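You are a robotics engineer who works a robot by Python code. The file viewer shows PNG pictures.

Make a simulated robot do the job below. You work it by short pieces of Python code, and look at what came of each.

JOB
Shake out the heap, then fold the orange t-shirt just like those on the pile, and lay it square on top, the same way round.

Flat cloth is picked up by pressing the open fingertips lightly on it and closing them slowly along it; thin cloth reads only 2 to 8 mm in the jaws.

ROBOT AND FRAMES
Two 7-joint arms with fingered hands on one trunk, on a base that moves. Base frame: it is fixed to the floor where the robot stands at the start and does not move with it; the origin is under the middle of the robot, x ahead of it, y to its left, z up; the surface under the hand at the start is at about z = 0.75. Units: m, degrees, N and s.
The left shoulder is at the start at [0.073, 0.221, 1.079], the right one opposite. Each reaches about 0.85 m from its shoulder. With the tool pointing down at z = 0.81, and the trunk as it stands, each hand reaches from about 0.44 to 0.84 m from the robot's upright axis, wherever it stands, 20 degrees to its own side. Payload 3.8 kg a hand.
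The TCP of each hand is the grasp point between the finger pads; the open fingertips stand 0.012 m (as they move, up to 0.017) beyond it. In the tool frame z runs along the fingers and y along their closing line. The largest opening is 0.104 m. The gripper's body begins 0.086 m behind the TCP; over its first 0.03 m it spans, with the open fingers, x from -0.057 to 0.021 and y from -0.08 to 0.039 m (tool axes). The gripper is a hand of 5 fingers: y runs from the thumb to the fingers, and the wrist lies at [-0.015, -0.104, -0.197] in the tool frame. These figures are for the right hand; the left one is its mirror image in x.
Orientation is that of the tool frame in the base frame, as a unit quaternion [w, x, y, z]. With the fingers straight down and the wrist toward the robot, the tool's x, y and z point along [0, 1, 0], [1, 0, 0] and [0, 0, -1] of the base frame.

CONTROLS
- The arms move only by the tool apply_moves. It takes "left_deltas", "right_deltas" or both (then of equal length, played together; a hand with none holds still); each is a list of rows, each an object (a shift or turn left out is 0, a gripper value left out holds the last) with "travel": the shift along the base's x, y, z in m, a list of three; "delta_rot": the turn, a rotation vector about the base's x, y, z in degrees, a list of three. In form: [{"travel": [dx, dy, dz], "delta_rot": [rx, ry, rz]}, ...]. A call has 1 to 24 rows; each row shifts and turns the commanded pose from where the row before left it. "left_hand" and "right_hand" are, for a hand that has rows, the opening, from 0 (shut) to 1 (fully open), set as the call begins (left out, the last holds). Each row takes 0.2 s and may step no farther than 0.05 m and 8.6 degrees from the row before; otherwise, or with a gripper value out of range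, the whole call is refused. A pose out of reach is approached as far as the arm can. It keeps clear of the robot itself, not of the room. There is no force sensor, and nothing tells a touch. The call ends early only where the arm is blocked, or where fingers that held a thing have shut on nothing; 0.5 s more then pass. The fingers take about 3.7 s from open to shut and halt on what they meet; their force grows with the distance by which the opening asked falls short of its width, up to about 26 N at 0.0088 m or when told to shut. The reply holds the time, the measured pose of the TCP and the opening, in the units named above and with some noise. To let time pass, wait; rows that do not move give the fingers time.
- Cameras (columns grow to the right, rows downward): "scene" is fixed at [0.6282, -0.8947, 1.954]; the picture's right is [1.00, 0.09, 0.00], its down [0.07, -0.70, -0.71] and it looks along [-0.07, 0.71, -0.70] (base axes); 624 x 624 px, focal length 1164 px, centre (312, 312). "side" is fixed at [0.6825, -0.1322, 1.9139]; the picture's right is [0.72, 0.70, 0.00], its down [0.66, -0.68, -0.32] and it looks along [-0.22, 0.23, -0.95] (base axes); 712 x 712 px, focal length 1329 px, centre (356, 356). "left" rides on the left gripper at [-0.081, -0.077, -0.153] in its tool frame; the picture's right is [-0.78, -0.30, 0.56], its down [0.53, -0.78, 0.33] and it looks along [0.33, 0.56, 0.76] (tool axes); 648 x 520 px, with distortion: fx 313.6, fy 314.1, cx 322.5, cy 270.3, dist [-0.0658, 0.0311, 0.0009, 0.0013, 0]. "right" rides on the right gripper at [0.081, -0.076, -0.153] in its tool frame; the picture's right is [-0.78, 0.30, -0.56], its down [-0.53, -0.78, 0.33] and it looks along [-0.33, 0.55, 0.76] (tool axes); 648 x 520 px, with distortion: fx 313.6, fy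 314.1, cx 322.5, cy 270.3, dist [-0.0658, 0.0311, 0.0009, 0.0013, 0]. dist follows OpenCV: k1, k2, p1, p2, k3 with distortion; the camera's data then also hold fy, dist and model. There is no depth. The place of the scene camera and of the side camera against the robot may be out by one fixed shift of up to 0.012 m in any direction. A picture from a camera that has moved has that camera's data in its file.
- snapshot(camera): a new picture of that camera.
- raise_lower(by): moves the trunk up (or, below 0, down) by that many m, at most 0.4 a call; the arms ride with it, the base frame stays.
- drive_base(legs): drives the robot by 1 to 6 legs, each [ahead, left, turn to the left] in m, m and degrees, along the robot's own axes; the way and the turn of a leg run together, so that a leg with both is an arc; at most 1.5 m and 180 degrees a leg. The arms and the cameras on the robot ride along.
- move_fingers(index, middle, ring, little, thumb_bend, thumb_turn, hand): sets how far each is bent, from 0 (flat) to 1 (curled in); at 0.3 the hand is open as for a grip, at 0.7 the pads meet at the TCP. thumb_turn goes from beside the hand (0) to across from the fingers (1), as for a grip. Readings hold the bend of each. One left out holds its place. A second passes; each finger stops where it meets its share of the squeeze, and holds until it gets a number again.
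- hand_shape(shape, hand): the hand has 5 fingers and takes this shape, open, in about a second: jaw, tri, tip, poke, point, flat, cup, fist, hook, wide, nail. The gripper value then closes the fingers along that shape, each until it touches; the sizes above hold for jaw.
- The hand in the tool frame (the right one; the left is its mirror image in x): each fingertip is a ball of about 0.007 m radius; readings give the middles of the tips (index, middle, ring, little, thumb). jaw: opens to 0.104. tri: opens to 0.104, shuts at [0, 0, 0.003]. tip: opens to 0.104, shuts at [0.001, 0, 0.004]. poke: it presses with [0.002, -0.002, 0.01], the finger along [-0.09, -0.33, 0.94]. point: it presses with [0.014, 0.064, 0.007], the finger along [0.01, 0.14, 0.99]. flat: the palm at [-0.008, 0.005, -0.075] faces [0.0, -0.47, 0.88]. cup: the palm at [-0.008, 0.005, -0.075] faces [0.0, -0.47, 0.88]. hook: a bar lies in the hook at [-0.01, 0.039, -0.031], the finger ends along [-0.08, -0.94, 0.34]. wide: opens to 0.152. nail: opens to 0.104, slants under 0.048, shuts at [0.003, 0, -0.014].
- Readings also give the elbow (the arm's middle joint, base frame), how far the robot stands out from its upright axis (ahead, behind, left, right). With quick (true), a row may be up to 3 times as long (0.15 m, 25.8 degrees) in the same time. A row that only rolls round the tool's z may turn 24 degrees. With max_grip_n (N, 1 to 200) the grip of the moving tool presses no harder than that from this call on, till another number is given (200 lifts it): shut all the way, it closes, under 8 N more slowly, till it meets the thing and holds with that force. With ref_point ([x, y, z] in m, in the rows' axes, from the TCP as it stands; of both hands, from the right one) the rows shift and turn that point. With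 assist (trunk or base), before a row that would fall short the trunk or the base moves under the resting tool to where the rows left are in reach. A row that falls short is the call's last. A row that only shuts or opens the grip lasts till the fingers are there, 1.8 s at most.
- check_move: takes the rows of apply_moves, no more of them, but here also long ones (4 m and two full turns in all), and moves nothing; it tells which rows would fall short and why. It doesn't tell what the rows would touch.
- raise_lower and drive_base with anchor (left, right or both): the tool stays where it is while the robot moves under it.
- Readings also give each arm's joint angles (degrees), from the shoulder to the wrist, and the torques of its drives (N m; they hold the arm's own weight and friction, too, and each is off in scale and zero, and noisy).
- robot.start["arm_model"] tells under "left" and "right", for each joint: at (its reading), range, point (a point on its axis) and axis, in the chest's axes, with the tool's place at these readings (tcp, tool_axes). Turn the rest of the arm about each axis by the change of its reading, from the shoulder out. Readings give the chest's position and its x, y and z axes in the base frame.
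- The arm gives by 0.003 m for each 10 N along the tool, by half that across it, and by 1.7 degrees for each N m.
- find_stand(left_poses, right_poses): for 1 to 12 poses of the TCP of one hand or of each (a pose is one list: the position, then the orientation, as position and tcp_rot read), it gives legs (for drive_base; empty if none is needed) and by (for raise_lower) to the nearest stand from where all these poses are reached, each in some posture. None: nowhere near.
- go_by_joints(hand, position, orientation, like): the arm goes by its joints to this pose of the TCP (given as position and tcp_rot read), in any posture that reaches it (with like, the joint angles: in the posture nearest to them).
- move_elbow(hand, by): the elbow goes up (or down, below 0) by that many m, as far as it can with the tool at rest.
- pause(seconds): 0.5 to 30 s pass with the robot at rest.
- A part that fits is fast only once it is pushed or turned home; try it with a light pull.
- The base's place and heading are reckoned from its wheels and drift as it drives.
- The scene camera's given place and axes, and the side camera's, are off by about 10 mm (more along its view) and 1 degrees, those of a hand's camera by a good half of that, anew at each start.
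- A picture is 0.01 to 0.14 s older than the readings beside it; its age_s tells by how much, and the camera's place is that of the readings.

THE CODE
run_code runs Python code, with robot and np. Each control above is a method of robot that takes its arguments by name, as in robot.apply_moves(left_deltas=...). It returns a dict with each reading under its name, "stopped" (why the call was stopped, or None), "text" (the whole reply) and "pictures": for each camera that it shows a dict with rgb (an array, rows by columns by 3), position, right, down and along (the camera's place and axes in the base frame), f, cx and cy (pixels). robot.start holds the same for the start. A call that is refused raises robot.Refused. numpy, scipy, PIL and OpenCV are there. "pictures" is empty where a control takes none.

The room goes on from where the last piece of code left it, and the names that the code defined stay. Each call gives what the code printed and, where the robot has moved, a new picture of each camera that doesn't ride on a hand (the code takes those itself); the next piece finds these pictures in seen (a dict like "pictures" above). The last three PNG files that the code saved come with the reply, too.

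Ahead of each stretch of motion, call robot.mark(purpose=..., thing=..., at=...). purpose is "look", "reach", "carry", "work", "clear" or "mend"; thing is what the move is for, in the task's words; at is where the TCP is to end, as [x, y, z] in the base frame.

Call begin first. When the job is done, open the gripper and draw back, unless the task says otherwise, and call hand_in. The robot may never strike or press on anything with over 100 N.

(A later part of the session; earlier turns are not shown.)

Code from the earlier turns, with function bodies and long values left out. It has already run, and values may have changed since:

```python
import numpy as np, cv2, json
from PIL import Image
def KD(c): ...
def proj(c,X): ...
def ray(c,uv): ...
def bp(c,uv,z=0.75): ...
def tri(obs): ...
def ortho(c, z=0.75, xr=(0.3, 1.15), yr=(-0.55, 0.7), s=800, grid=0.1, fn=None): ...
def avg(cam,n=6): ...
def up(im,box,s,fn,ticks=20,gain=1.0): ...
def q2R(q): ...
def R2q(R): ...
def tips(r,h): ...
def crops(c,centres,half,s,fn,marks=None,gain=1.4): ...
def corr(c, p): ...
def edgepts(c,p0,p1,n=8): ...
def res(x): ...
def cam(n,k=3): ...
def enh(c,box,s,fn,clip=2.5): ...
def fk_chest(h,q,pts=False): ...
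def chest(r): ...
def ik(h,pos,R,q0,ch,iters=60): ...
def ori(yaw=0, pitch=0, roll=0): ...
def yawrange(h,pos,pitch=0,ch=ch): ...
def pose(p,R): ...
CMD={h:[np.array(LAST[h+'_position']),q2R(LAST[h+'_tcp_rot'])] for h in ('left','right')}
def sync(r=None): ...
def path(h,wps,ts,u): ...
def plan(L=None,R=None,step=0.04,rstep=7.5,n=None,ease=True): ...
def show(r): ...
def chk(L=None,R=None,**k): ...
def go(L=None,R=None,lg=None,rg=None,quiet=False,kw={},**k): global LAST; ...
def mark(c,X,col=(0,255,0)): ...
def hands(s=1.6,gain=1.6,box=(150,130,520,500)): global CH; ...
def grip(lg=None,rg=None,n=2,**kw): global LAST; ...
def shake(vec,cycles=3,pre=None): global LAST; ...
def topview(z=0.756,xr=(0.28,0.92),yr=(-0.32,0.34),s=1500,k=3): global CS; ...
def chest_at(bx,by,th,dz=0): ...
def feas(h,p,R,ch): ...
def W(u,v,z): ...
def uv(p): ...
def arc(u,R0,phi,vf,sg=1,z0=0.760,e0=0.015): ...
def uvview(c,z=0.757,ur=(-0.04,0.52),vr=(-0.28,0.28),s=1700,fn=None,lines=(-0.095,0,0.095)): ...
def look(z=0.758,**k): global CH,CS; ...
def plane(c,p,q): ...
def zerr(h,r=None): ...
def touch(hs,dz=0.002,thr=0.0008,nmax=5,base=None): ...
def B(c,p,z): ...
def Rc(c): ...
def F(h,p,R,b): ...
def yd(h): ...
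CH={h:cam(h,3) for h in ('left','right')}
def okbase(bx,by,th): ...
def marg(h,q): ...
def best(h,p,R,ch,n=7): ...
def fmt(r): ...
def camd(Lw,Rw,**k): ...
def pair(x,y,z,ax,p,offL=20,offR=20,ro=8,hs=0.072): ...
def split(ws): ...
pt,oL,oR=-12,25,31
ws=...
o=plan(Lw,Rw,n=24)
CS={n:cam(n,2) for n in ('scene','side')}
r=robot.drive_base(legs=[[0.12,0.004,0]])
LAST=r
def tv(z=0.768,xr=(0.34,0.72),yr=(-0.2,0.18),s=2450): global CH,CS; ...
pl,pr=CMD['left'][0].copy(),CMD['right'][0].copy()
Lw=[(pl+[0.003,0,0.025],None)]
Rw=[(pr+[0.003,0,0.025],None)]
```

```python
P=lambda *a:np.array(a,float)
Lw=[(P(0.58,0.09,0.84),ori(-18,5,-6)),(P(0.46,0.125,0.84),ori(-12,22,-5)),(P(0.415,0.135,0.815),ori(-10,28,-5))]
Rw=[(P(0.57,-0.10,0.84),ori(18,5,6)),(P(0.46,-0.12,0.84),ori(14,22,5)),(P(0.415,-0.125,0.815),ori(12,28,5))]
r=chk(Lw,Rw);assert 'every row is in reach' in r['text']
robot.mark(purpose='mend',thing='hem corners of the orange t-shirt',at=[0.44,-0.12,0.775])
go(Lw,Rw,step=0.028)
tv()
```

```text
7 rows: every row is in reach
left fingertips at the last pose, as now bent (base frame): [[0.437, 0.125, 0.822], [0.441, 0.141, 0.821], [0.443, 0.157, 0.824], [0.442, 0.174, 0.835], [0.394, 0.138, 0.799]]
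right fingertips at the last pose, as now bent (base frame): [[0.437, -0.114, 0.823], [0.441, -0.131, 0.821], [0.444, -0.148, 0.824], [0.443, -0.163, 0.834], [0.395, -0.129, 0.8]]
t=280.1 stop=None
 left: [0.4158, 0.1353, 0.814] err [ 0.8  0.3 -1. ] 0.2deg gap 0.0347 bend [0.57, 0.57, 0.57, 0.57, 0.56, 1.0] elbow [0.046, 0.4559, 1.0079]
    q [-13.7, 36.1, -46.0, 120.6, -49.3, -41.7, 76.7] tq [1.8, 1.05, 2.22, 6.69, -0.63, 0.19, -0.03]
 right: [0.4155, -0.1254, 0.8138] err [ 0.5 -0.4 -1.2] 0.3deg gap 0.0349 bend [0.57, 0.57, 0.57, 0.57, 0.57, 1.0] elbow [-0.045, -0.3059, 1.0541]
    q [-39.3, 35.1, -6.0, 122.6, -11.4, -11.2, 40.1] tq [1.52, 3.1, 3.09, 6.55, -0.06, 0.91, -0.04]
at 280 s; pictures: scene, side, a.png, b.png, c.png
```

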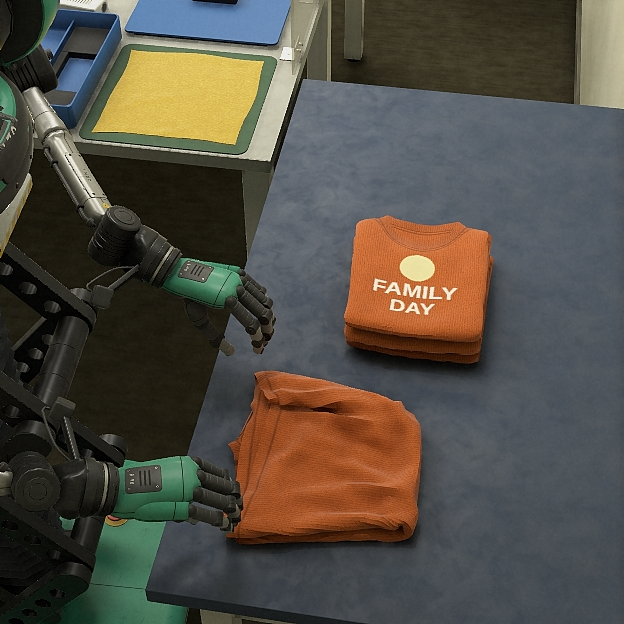

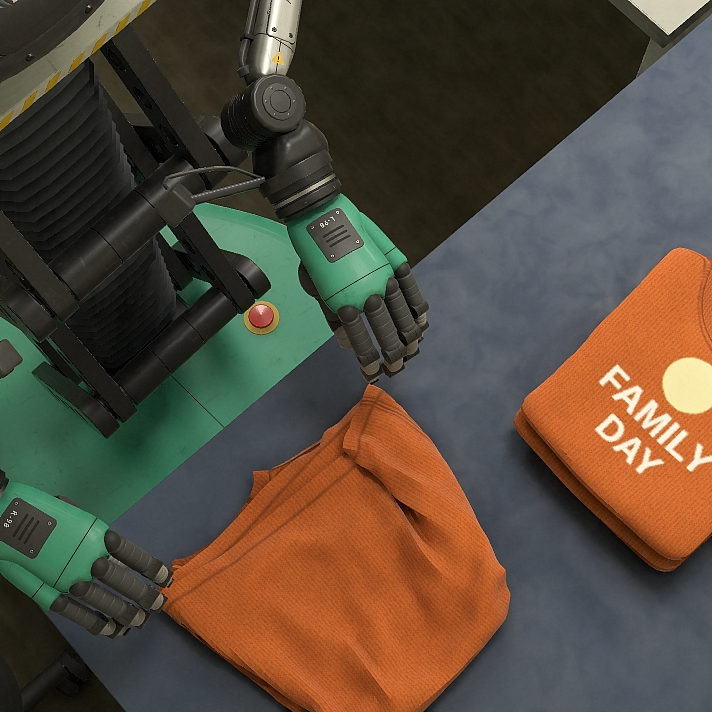

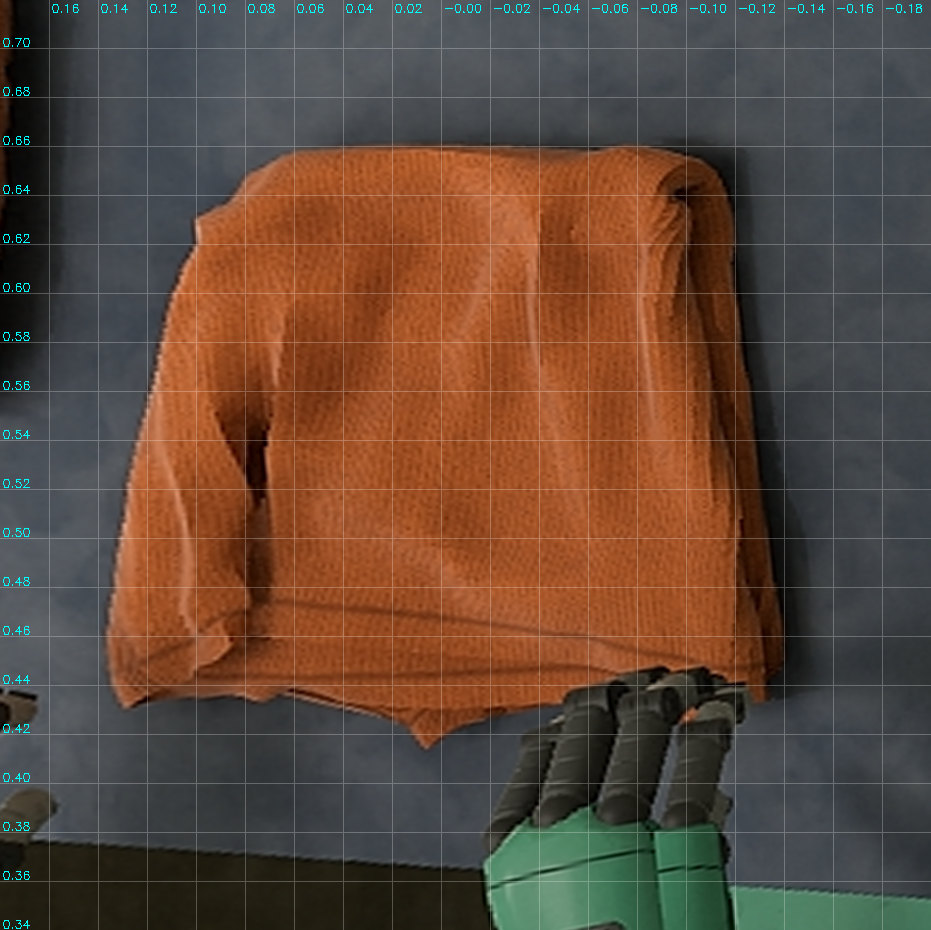

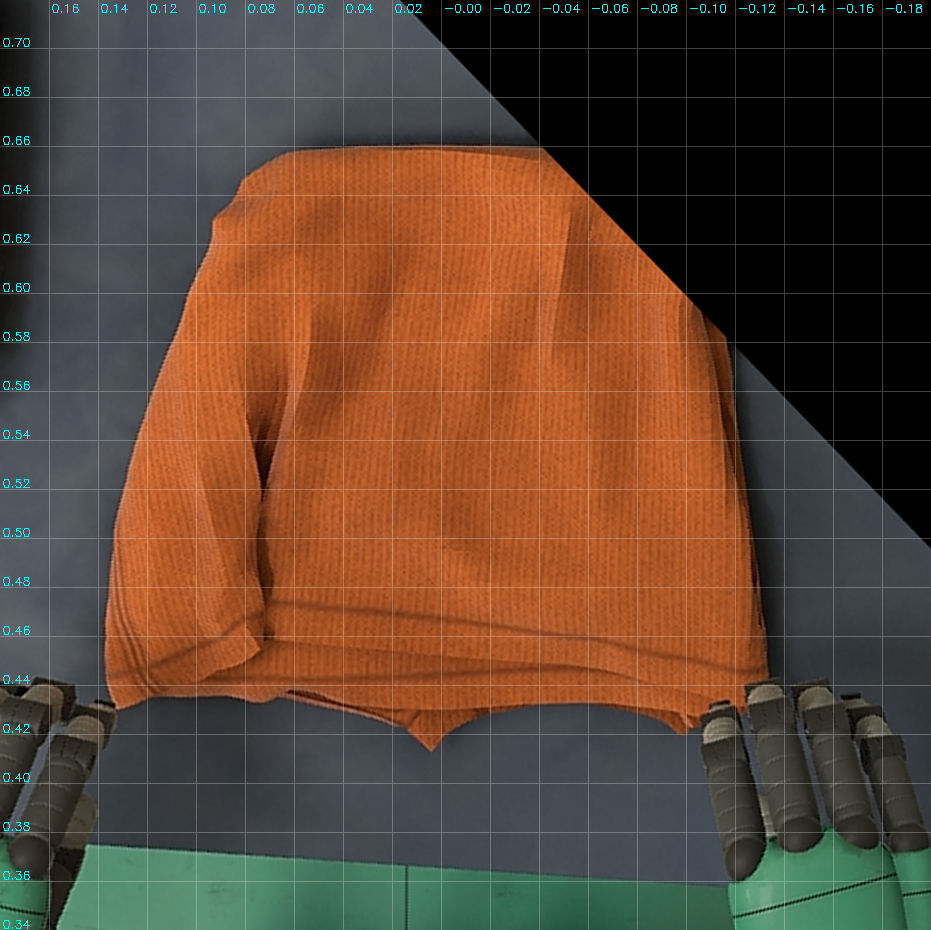

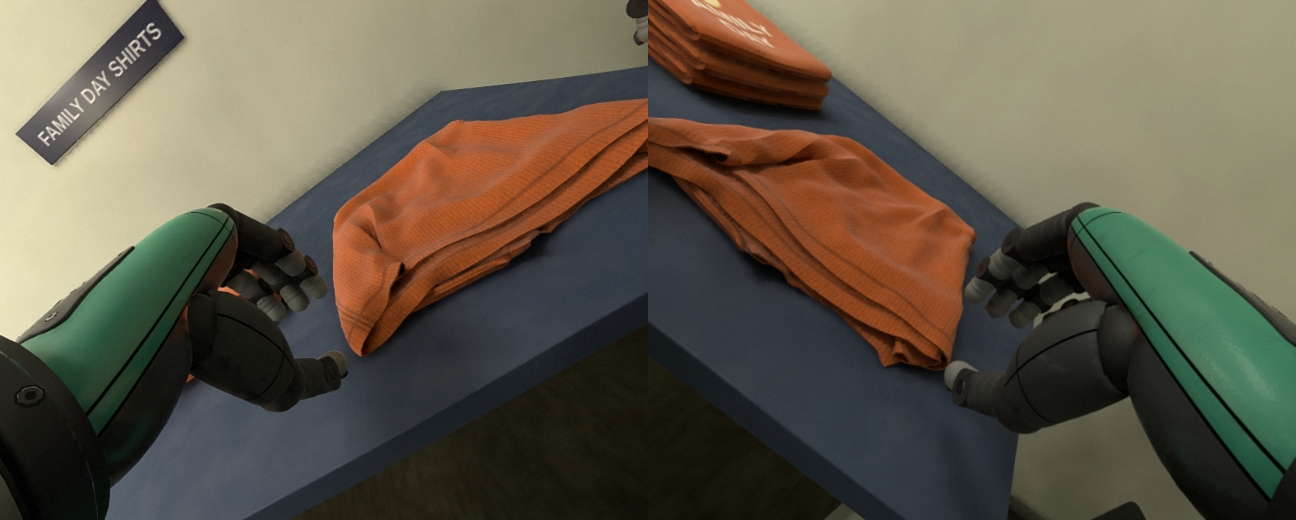

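```python
CH={h:cam(h,5) for h in ('left','right')}
up(CH['left']['rgb'],(310,170,590,380),3.4,'a.png',gain=1.9)
up(CH['right']['rgb'],(170,240,350,400),5.3,'b.png',gain=1.9)
up(CS['scene']['rgb'],(210,480,330,560),8,'c.png',gain=1.5)
```

```text
at 280 s; pictures: a.png, b.png, c.png
```

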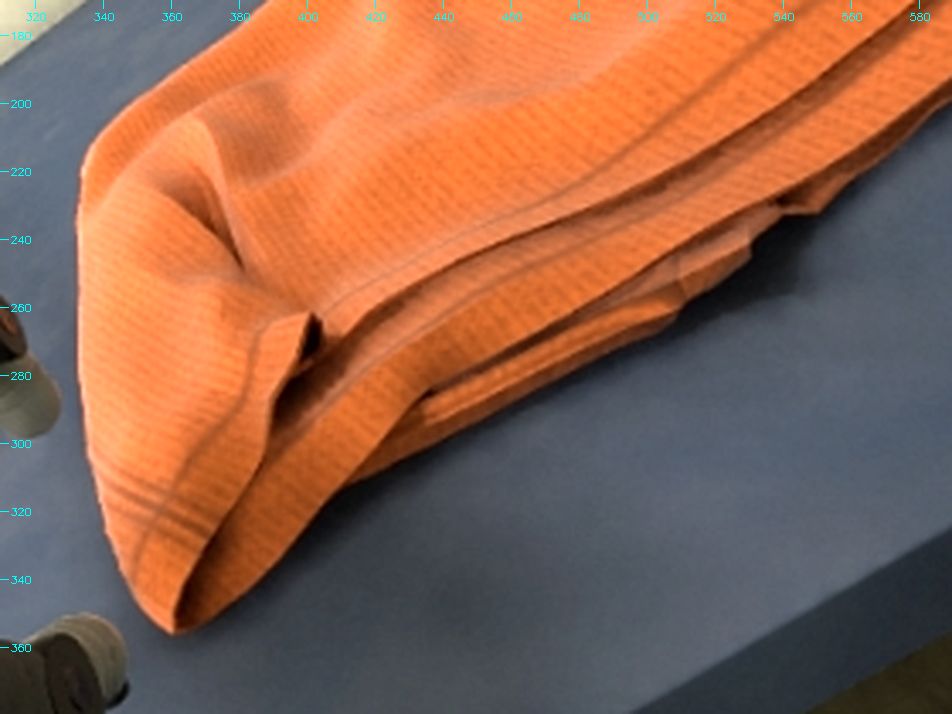

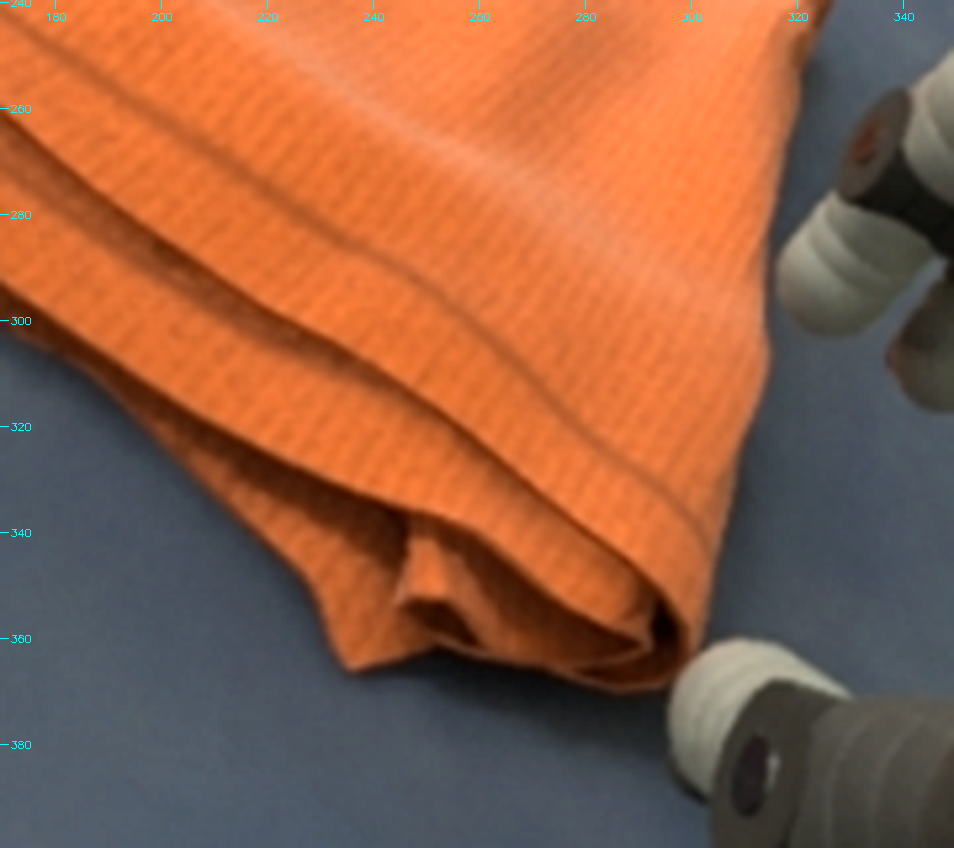

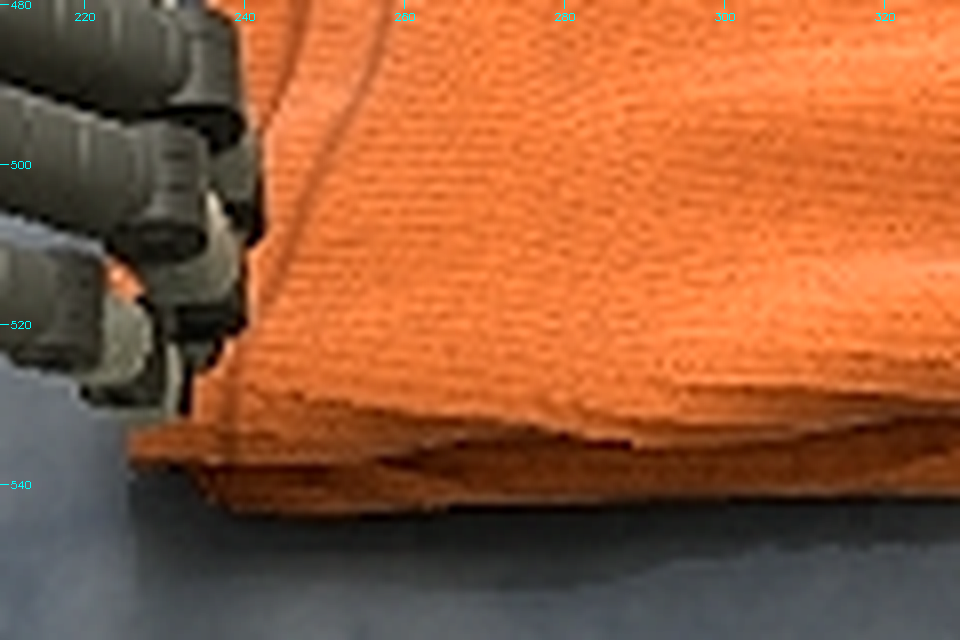

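```python
RL=ori(-14,28,-4);RR=ori(14,28,4)
tl=P(0.478,0.055,0.772)-RL@[0,-0.0245,0.003];tr=P(0.468,-0.10,0.770)-RR@[0,-0.0245,0.003]
Lw=[(tl+[-0.012,0.012,0.03],RL),(tl,RL)];Rw=[(tr+[-0.012,-0.004,0.03],RR),(tr,RR)]
print(camd(Lw,Rw).min());r=chk(Lw,Rw);assert 'every row is in reach' in r['text']
robot.mark(purpose='mend',thing='orange t-shirt: slide it away from the wall',at=[float(x) for x in tr+[-0.04,-0.005,0]])
b0={h:zerr(h) for h in ('left','right')}
go(Lw,Rw,step=0.022,quiet=True)
print({h:round(float(zerr(h)-b0[h])*1000,1) for h in b0},LAST['left_joint torques'],LAST['right_joint torques'])
b0={h:zerr(h) for h in ('left','right')}
touch(['left','right'],dz=0.0025,nmax=4,base=b0,thr=0.0008)
for h in ('left','right'): print(np.round(tips(LAST,h),4).tolist())
```

```text
0.07870793121011477
4 rows: every row is in reach
left fingertips at the last pose, as now bent (base frame): [[0.519, 0.039, 0.793], [0.524, 0.055, 0.792], [0.527, 0.071, 0.795], [0.527, 0.087, 0.807], [0.477, 0.055, 0.77]]
right fingertips at the last pose, as now bent (base frame): [[0.509, -0.084, 0.791], [0.514, -0.1, 0.79], [0.518, -0.117, 0.793], [0.517, -0.133, 0.804], [0.468, -0.101, 0.769]]
{'left': 0.3, 'right': -0.0} [4.03, -1.45, 2.57, 6.81, -0.56, 0.33, -0.01] [5.34, 3.25, 3.12, 6.24, -0.02, 1.06, -0.08]
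left 0.7836 0.6 [4.45, -1.13, 2.31, 6.17, -0.48, 0.24, -0.03] [0.57, 0.57, 0.57, 0.57, 0.59, 1.0]
right 0.7816 0.9 [4.48, 3.42, 3.44, 6.16, -0.12, 0.94, -0.07] [0.57, 0.57, 0.57, 0.57, 0.57, 1.0]
left 0.7811 1.7 [3.37, -1.51, 2.08, 5.37, -0.47, 0.1, -0.01] [0.57, 0.57, 0.57, 0.57, 0.57, 1.0]
[[0.5183, 0.0389, 0.7902], [0.523, 0.0552, 0.7889], [0.5262, 0.0709, 0.7921], [0.5261, 0.0877, 0.8031], [0.4783, 0.0545, 0.7683]]
[[0.5093, -0.084, 0.789], [0.5147, -0.1, 0.788], [0.5176, -0.1168, 0.7903], [0.5168, -0.1319, 0.8007], [0.4687, -0.1001, 0.7668]]
at 284 s; pictures: scene, side
```

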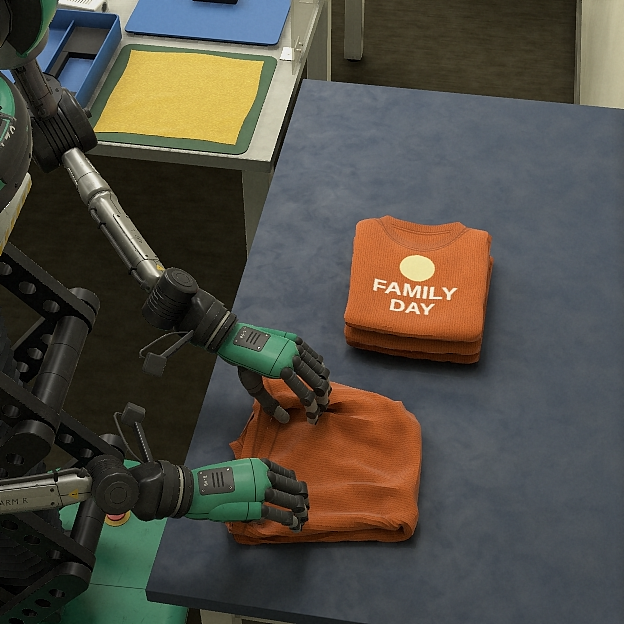

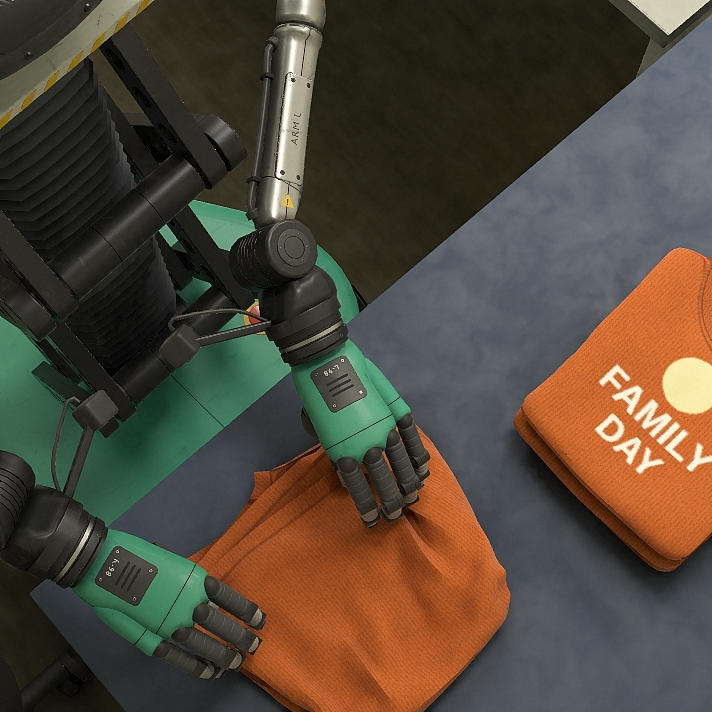

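```python
s=P(-0.033,-0.004,0)
pl,pr=CMD['left'][0].copy(),CMD['right'][0].copy()
Lw=[(pl+s+[0,0,0.024],None),(P(0.42,0.10,0.812),ori(-26,16,-2)),(P(0.405,0.128,0.79),ori(-35,4,0))]
Rw=[(pr+s+[0,0,0.024],None),(P(0.425,-0.115,0.812),ori(13,29,3)),(P(0.402,-0.127,0.797),ori(12,30,2))]
r=chk([(pl+s,None)]+Lw,[(pr+s,None)]+Rw);assert 'every row is in reach' in r['text']
go([(pl+s,None)],[(pr+s,None)],n=5,quiet=True)
robot.mark(purpose='mend',thing='hem corners of the orange t-shirt',at=[0.405,-0.127,0.772])
go(Lw,Rw,lg=0.28,rg=0.33,step=0.02)
tv(0.765)
```

```text
6 rows: every row is in reach
left fingertips at the last pose, as now bent (base frame): [[0.422, 0.109, 0.787], [0.432, 0.123, 0.787], [0.442, 0.136, 0.791], [0.451, 0.148, 0.804], [0.386, 0.142, 0.784]]
right fingertips at the last pose, as now bent (base frame): [[0.424, -0.117, 0.805], [0.428, -0.133, 0.804], [0.431, -0.15, 0.808], [0.429, -0.165, 0.818], [0.383, -0.132, 0.781]]
t=287.5 stop=None
 left: [0.405, 0.1287, 0.7892] err [ 0.   0.7 -0.8] 0.2deg gap 0.0299 bend [0.59, 0.59, 0.59, 0.59, 0.59, 1.0] elbow [0.1559, 0.4909, 1.036]
    q [14.3, 45.4, -60.7, 119.8, 7.1, -49.2, 38.3] tq [4.64, 2.16, 5.07, 5.82, -0.45, 0.65, 0.06]
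 right: [0.4031, -0.1275, 0.7962] err [ 1.1 -0.5 -0.8] 0.3deg gap 0.0342 bend [0.57, 0.57, 0.57, 0.57, 0.57, 1.0] elbow [-0.068, -0.2698, 1.045]
    q [-41.7, 26.9, -4.6, 119.6, -16.2, -5.9, 35.3] tq [1.1, 2.15, 2.44, 6.22, 0.02, 1.15, -0.02]
at 288 s; pictures: scene, side, a.png, b.png, c.png
```

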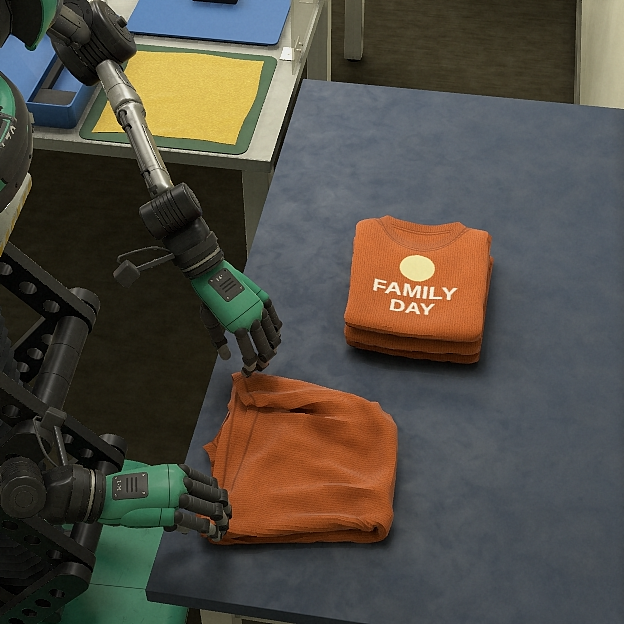

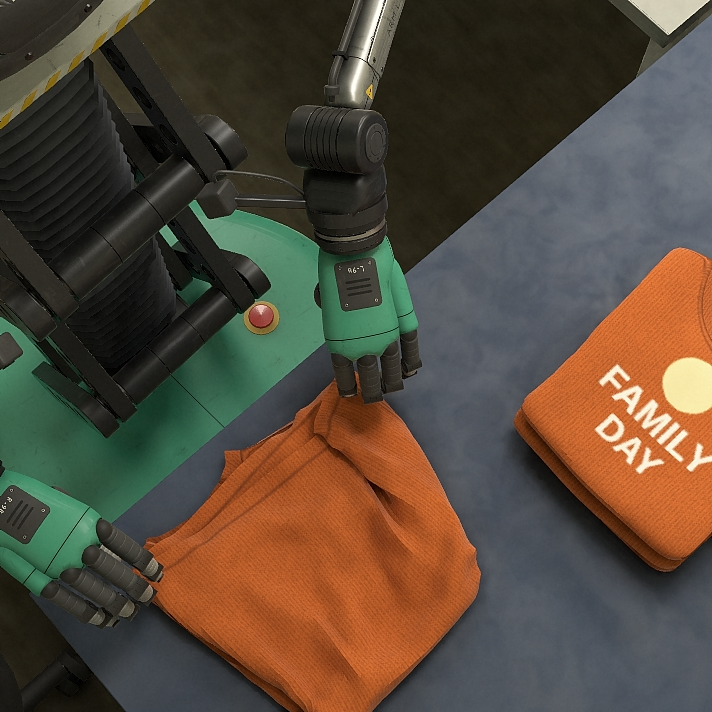

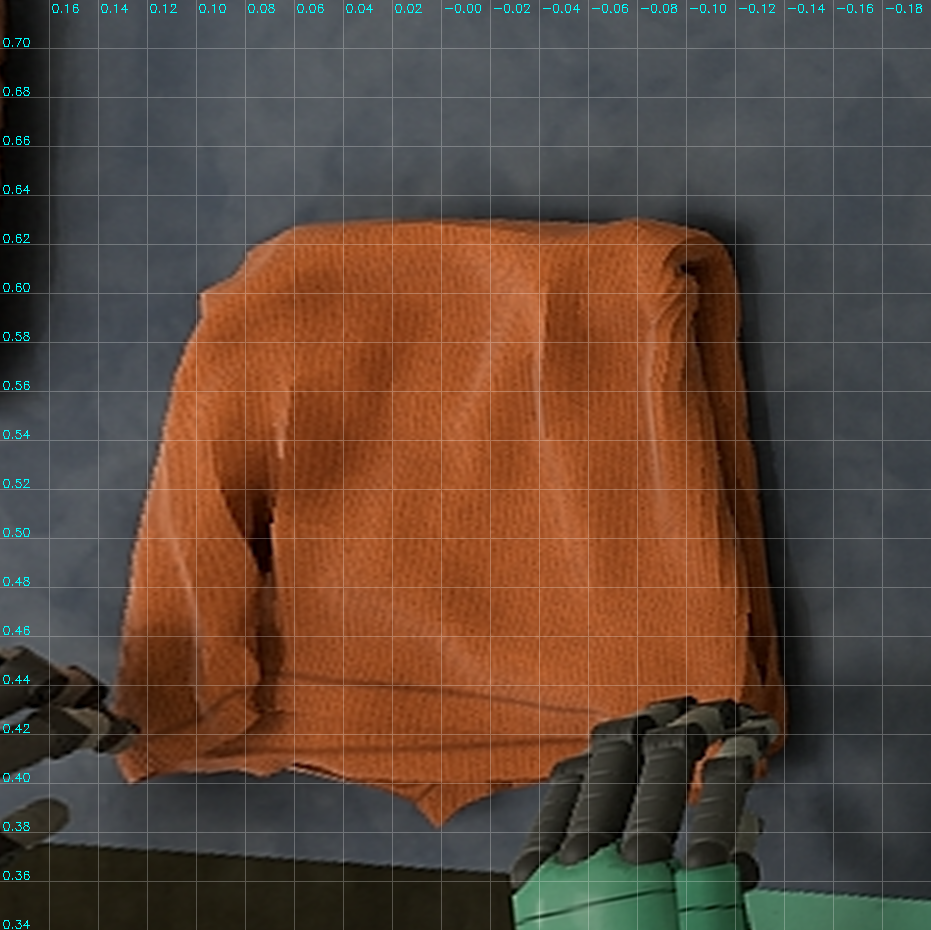

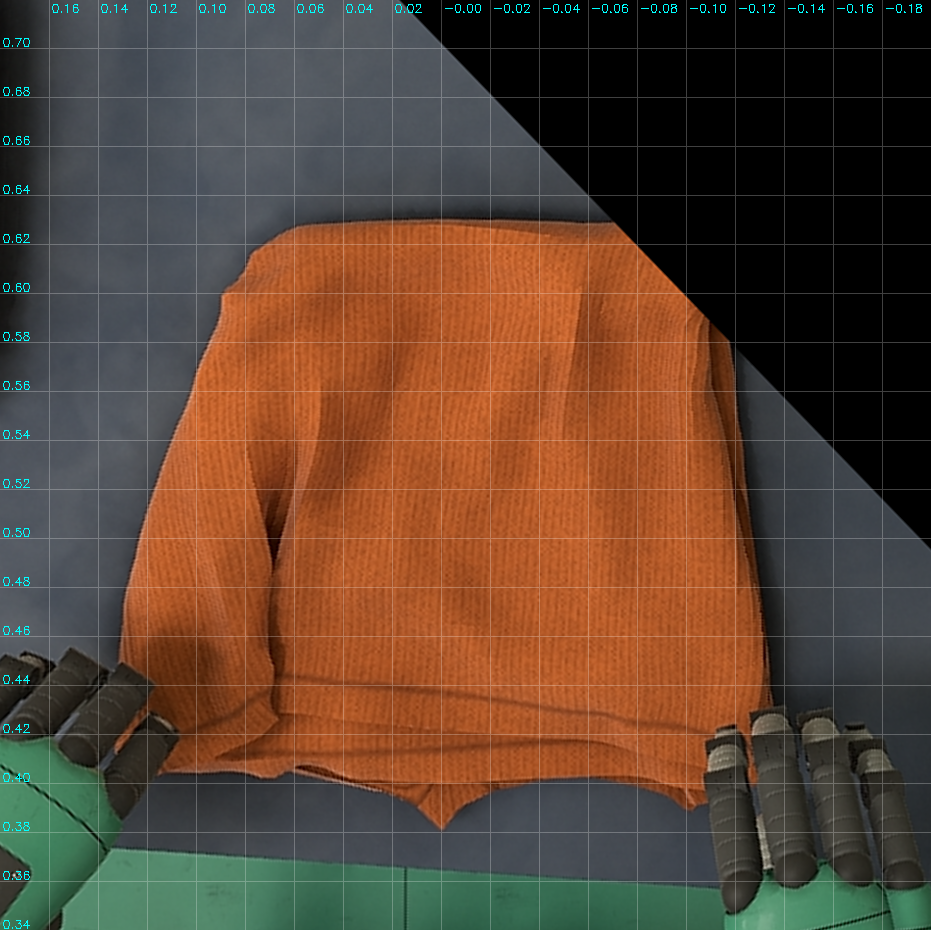

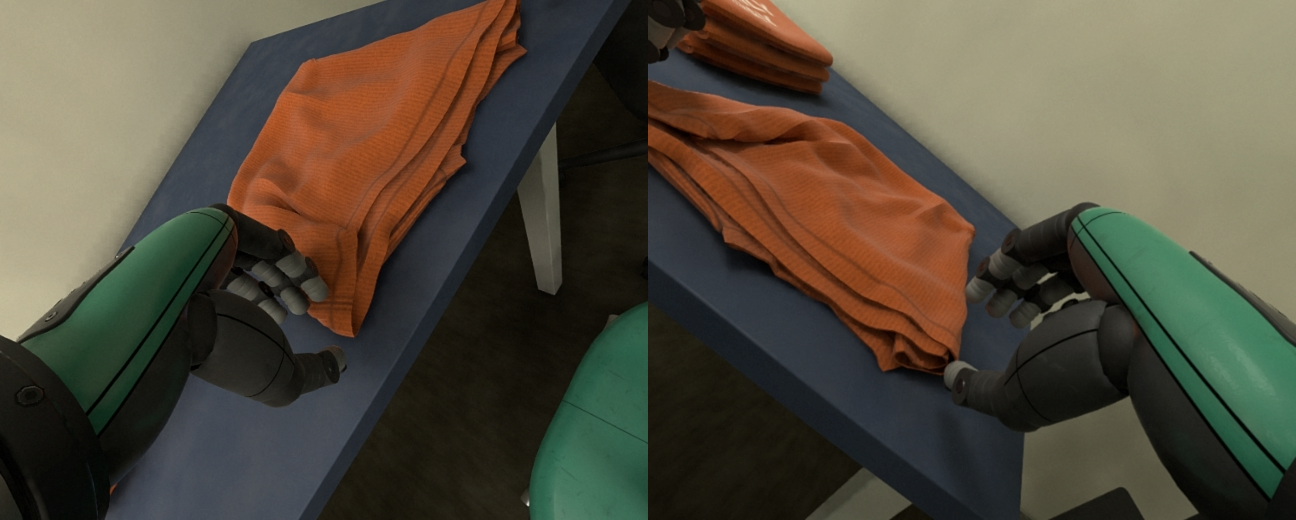

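```python
up(CH['right']['rgb'],(200,280,340,400),6.5,'a.png',gain=1.9)
up(CH['left']['rgb'],(460,0,560,80),9,'b.png',gain=1.9)
up(CS['scene']['rgb'],(190,490,280,555),10,'c.png',gain=1.5)
q=tri([(CS['scene'],(226,536)),(CS['side'],(155,600))]);print(q[0]+[-0.031,-0.003,0],q[1])
c=CH['right']
for p in ((282,372),(301,362),(297,352),(265,331)):
    print(p,[np.round(B(c,p,z),3).tolist() for z in (0.755,0.765,0.775)])
```

```text
[ 0.40339526 -0.13561225  0.77001183] [0.0, 0.0]
(282, 372) [[0.401, -0.126, 0.755], [0.39, -0.123, 0.765], [0.379, -0.12, 0.775]]
(301, 362) [[0.419, -0.136, 0.755], [0.407, -0.132, 0.765], [0.394, -0.128, 0.775]]
(297, 352) [[0.425, -0.131, 0.755], [0.413, -0.127, 0.765], [0.4, -0.123, 0.775]]
(265, 331) [[0.423, -0.104, 0.755], [0.41, -0.103, 0.765], [0.398, -0.101, 0.775]]
at 288 s; pictures: a.png, b.png, c.png
```

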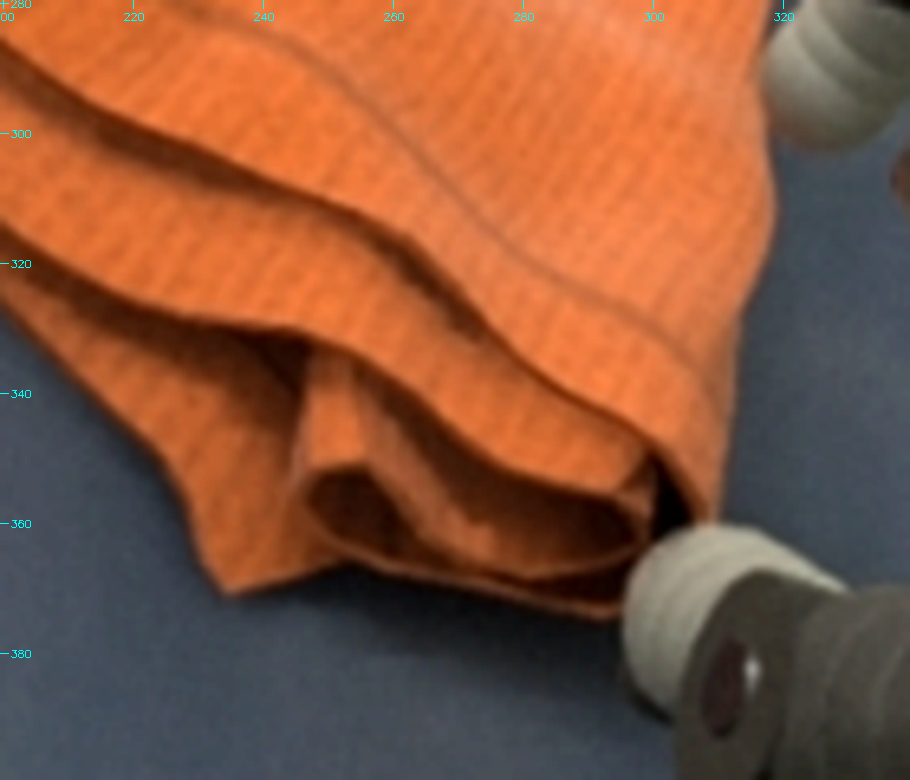

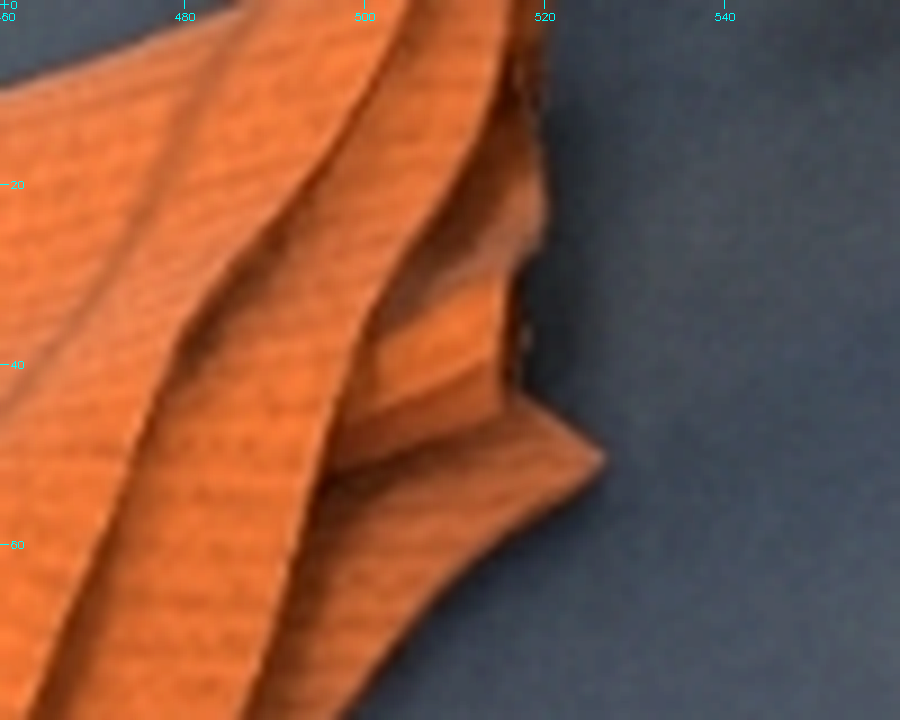

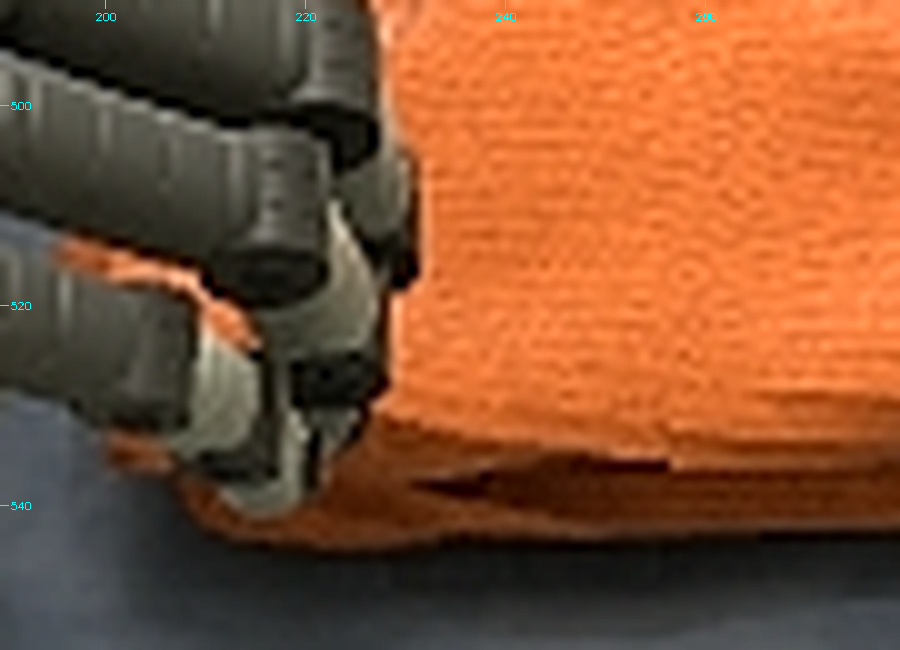

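```python
b0={h:zerr(h) for h in ('left','right')}
go([(P(0.407,0.127,0.768),ori(-35,1,0))],[(P(0.405,-0.121,0.778),ori(10,32,2)),],n=3,quiet=True)
print({h:round(float(zerr(h)-b0[h])*1000,1) for h in b0})
go([(P(0.407,0.127,0.766),None)],[(P(0.414,-0.120,0.776),None)],n=1,quiet=True)
print({h:round(float(zerr(h)-b0[h])*1000,1) for h in b0})
if zerr('left')-b0['left']<0.0008: touch(['left'],dz=0.002,nmax=3,base=b0,thr=0.0008)
for h in ('left','right'): print(np.round(tips(LAST,h),4).tolist())
hands(box=(200,220,450,450),s=2.4)
```

```text
{'left': 2.4, 'right': 0.3}
{'left': 3.9, 'right': -0.5}
[[0.4215, 0.1104, 0.7651], [0.432, 0.1228, 0.7651], [0.443, 0.1355, 0.7695], [0.4522, 0.1473, 0.7823], [0.3906, 0.1398, 0.7651]]
[[0.436, -0.1107, 0.7839], [0.44, -0.1272, 0.7835], [0.4412, -0.1441, 0.7864], [0.4383, -0.1589, 0.7968], [0.3953, -0.1232, 0.7586]]
at 289 s; pictures: scene, side, a.png, b.png
```

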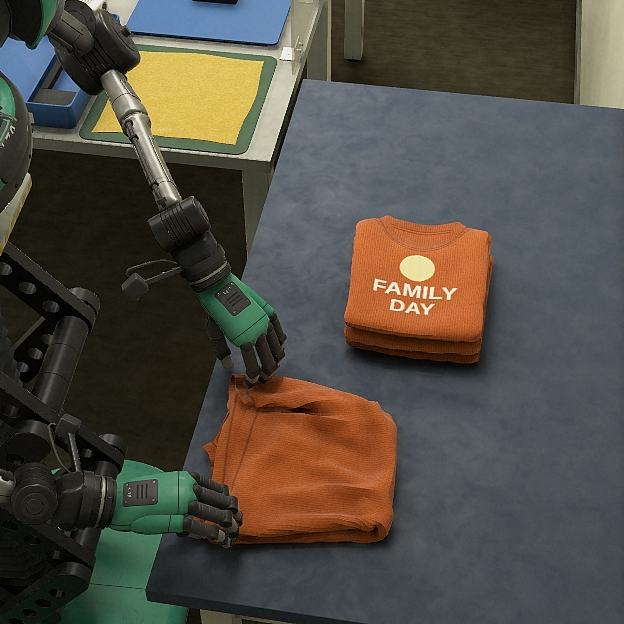

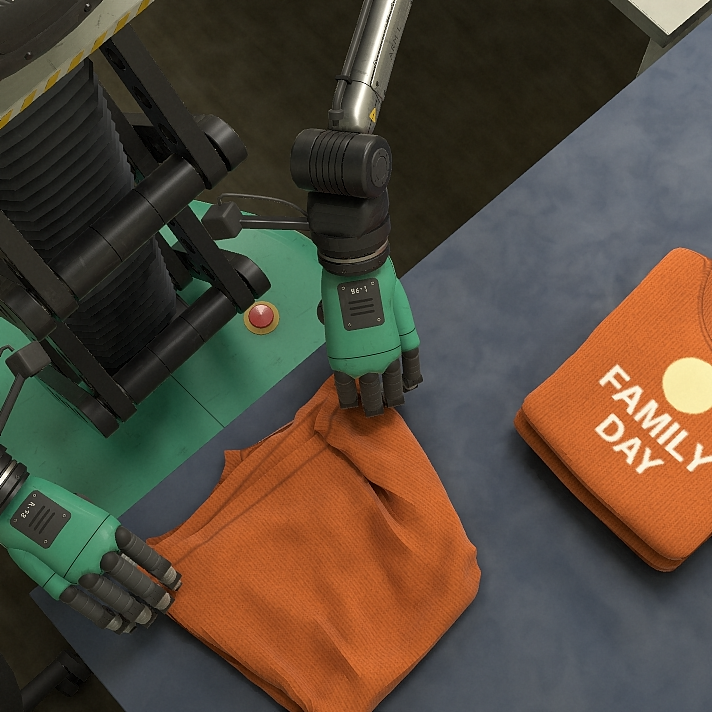

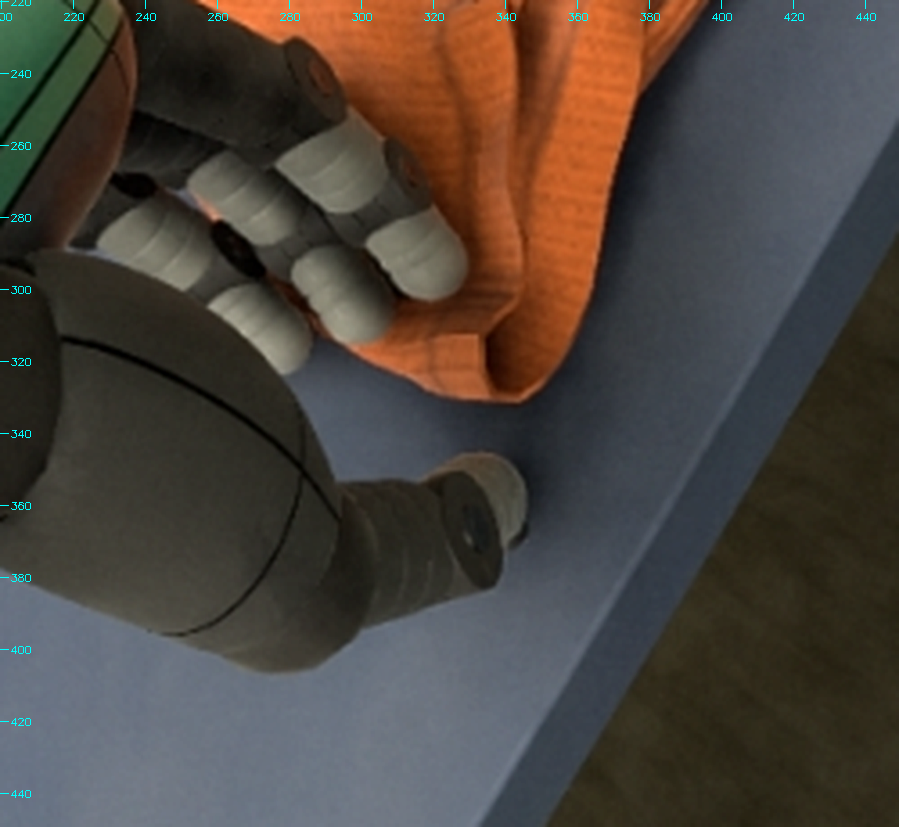

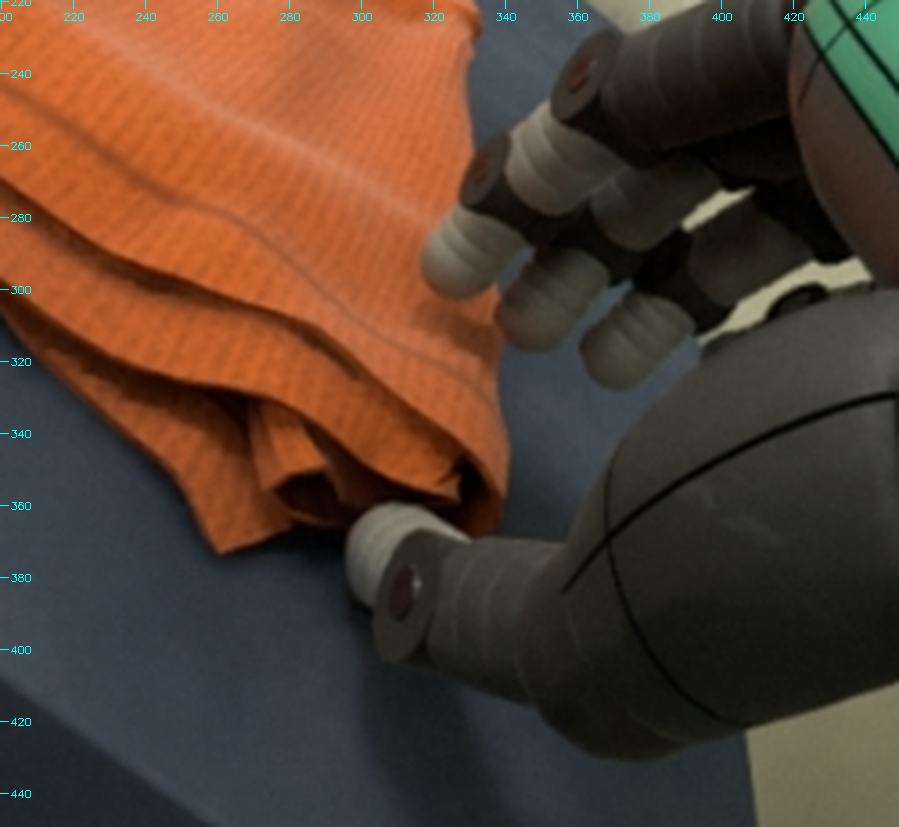

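```python
go([(CMD['left'][0]+0.003*yd('left')+[0,0,0.002],None)],[(CMD['right'][0]+[0.001,0,0],None)],lg=0,rg=0,n=7,ease=False,quiet=True);grip(0,0,n=1)
robot.mark(purpose='mend',thing='orange t-shirt: open the half fold',at=[0.85,-0.06,0.785])
go([(CMD['left'][0]+[0.002,0,0.02],None),(CMD['left'][0]+[0.012,0,0.052],ori(-30,8,0))],[(CMD['right'][0]+[0.002,0,0.018],None),(CMD['right'][0]+[0.012,0,0.046],ori(10,28,2))],step=0.015)
hands(box=(60,60,600,520),s=1.1)
CS={n:cam(n,2) for n in ('scene','side')};up(CS['scene']['rgb'],(160,320,420,570),3.5,'c.png',gain=1.4)
```

```text
t=292.9 stop=None
 left: [0.4103, 0.1253, 0.7691] err [0.8 0.  1.1] 0.2deg gap 0.0 bend [0.7, 0.71, 0.72, 0.72, 0.7, 1.0] elbow [0.1659, 0.477, 1.028]
    q [16.4, 42.1, -61.8, 114.8, 10.1, -50.4, 35.8] tq [4.93, 1.95, 4.29, 4.68, -0.37, 0.35, -0.01]
 right: [0.4155, -0.1201, 0.7748] err [ 0.5 -0.1 -1.2] 0.1deg gap 0.0 bend [0.64, 0.71, 0.72, 0.72, 0.7, 1.0] elbow [-0.0639, -0.2351, 1.023]
    q [-38.0, 19.3, -5.2, 113.3, -19.1, -1.7, 32.8] tq [0.5, 1.95, 1.56, 6.17, 0.03, 1.01, -0.11]
t=294.2 stop=None
 left: [0.423, 0.1265, 0.8193] err [ 1.5  1.2 -0.7] 0.3deg gap 0.0 bend [0.7, 0.71, 0.71, 0.71, 0.7, 1.0] elbow [0.153, 0.4891, 1.0328]
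    q [13.0, 44.8, -57.3, 123.2, 3.0, -52.0, 42.8] tq [5.55, 2.16, 4.95, 6.22, -0.48, 0.48, -0.04]
 right: [0.4278, -0.1203, 0.8211] err [ 0.8 -0.3 -0.9] 0.2deg gap 0.0 bend [0.64, 0.71, 0.72, 0.72, 0.7, 1.0] elbow [-0.0469, -0.2837, 1.038]
    q [-37.2, 30.2, -7.2, 124.1, -15.9, -16.8, 39.2] tq [1.33, 1.82, 2.96, 6.58, -0.18, 0.87, -0.08]
at 295 s; pictures: scene, side, a.png, b.png, c.png
```

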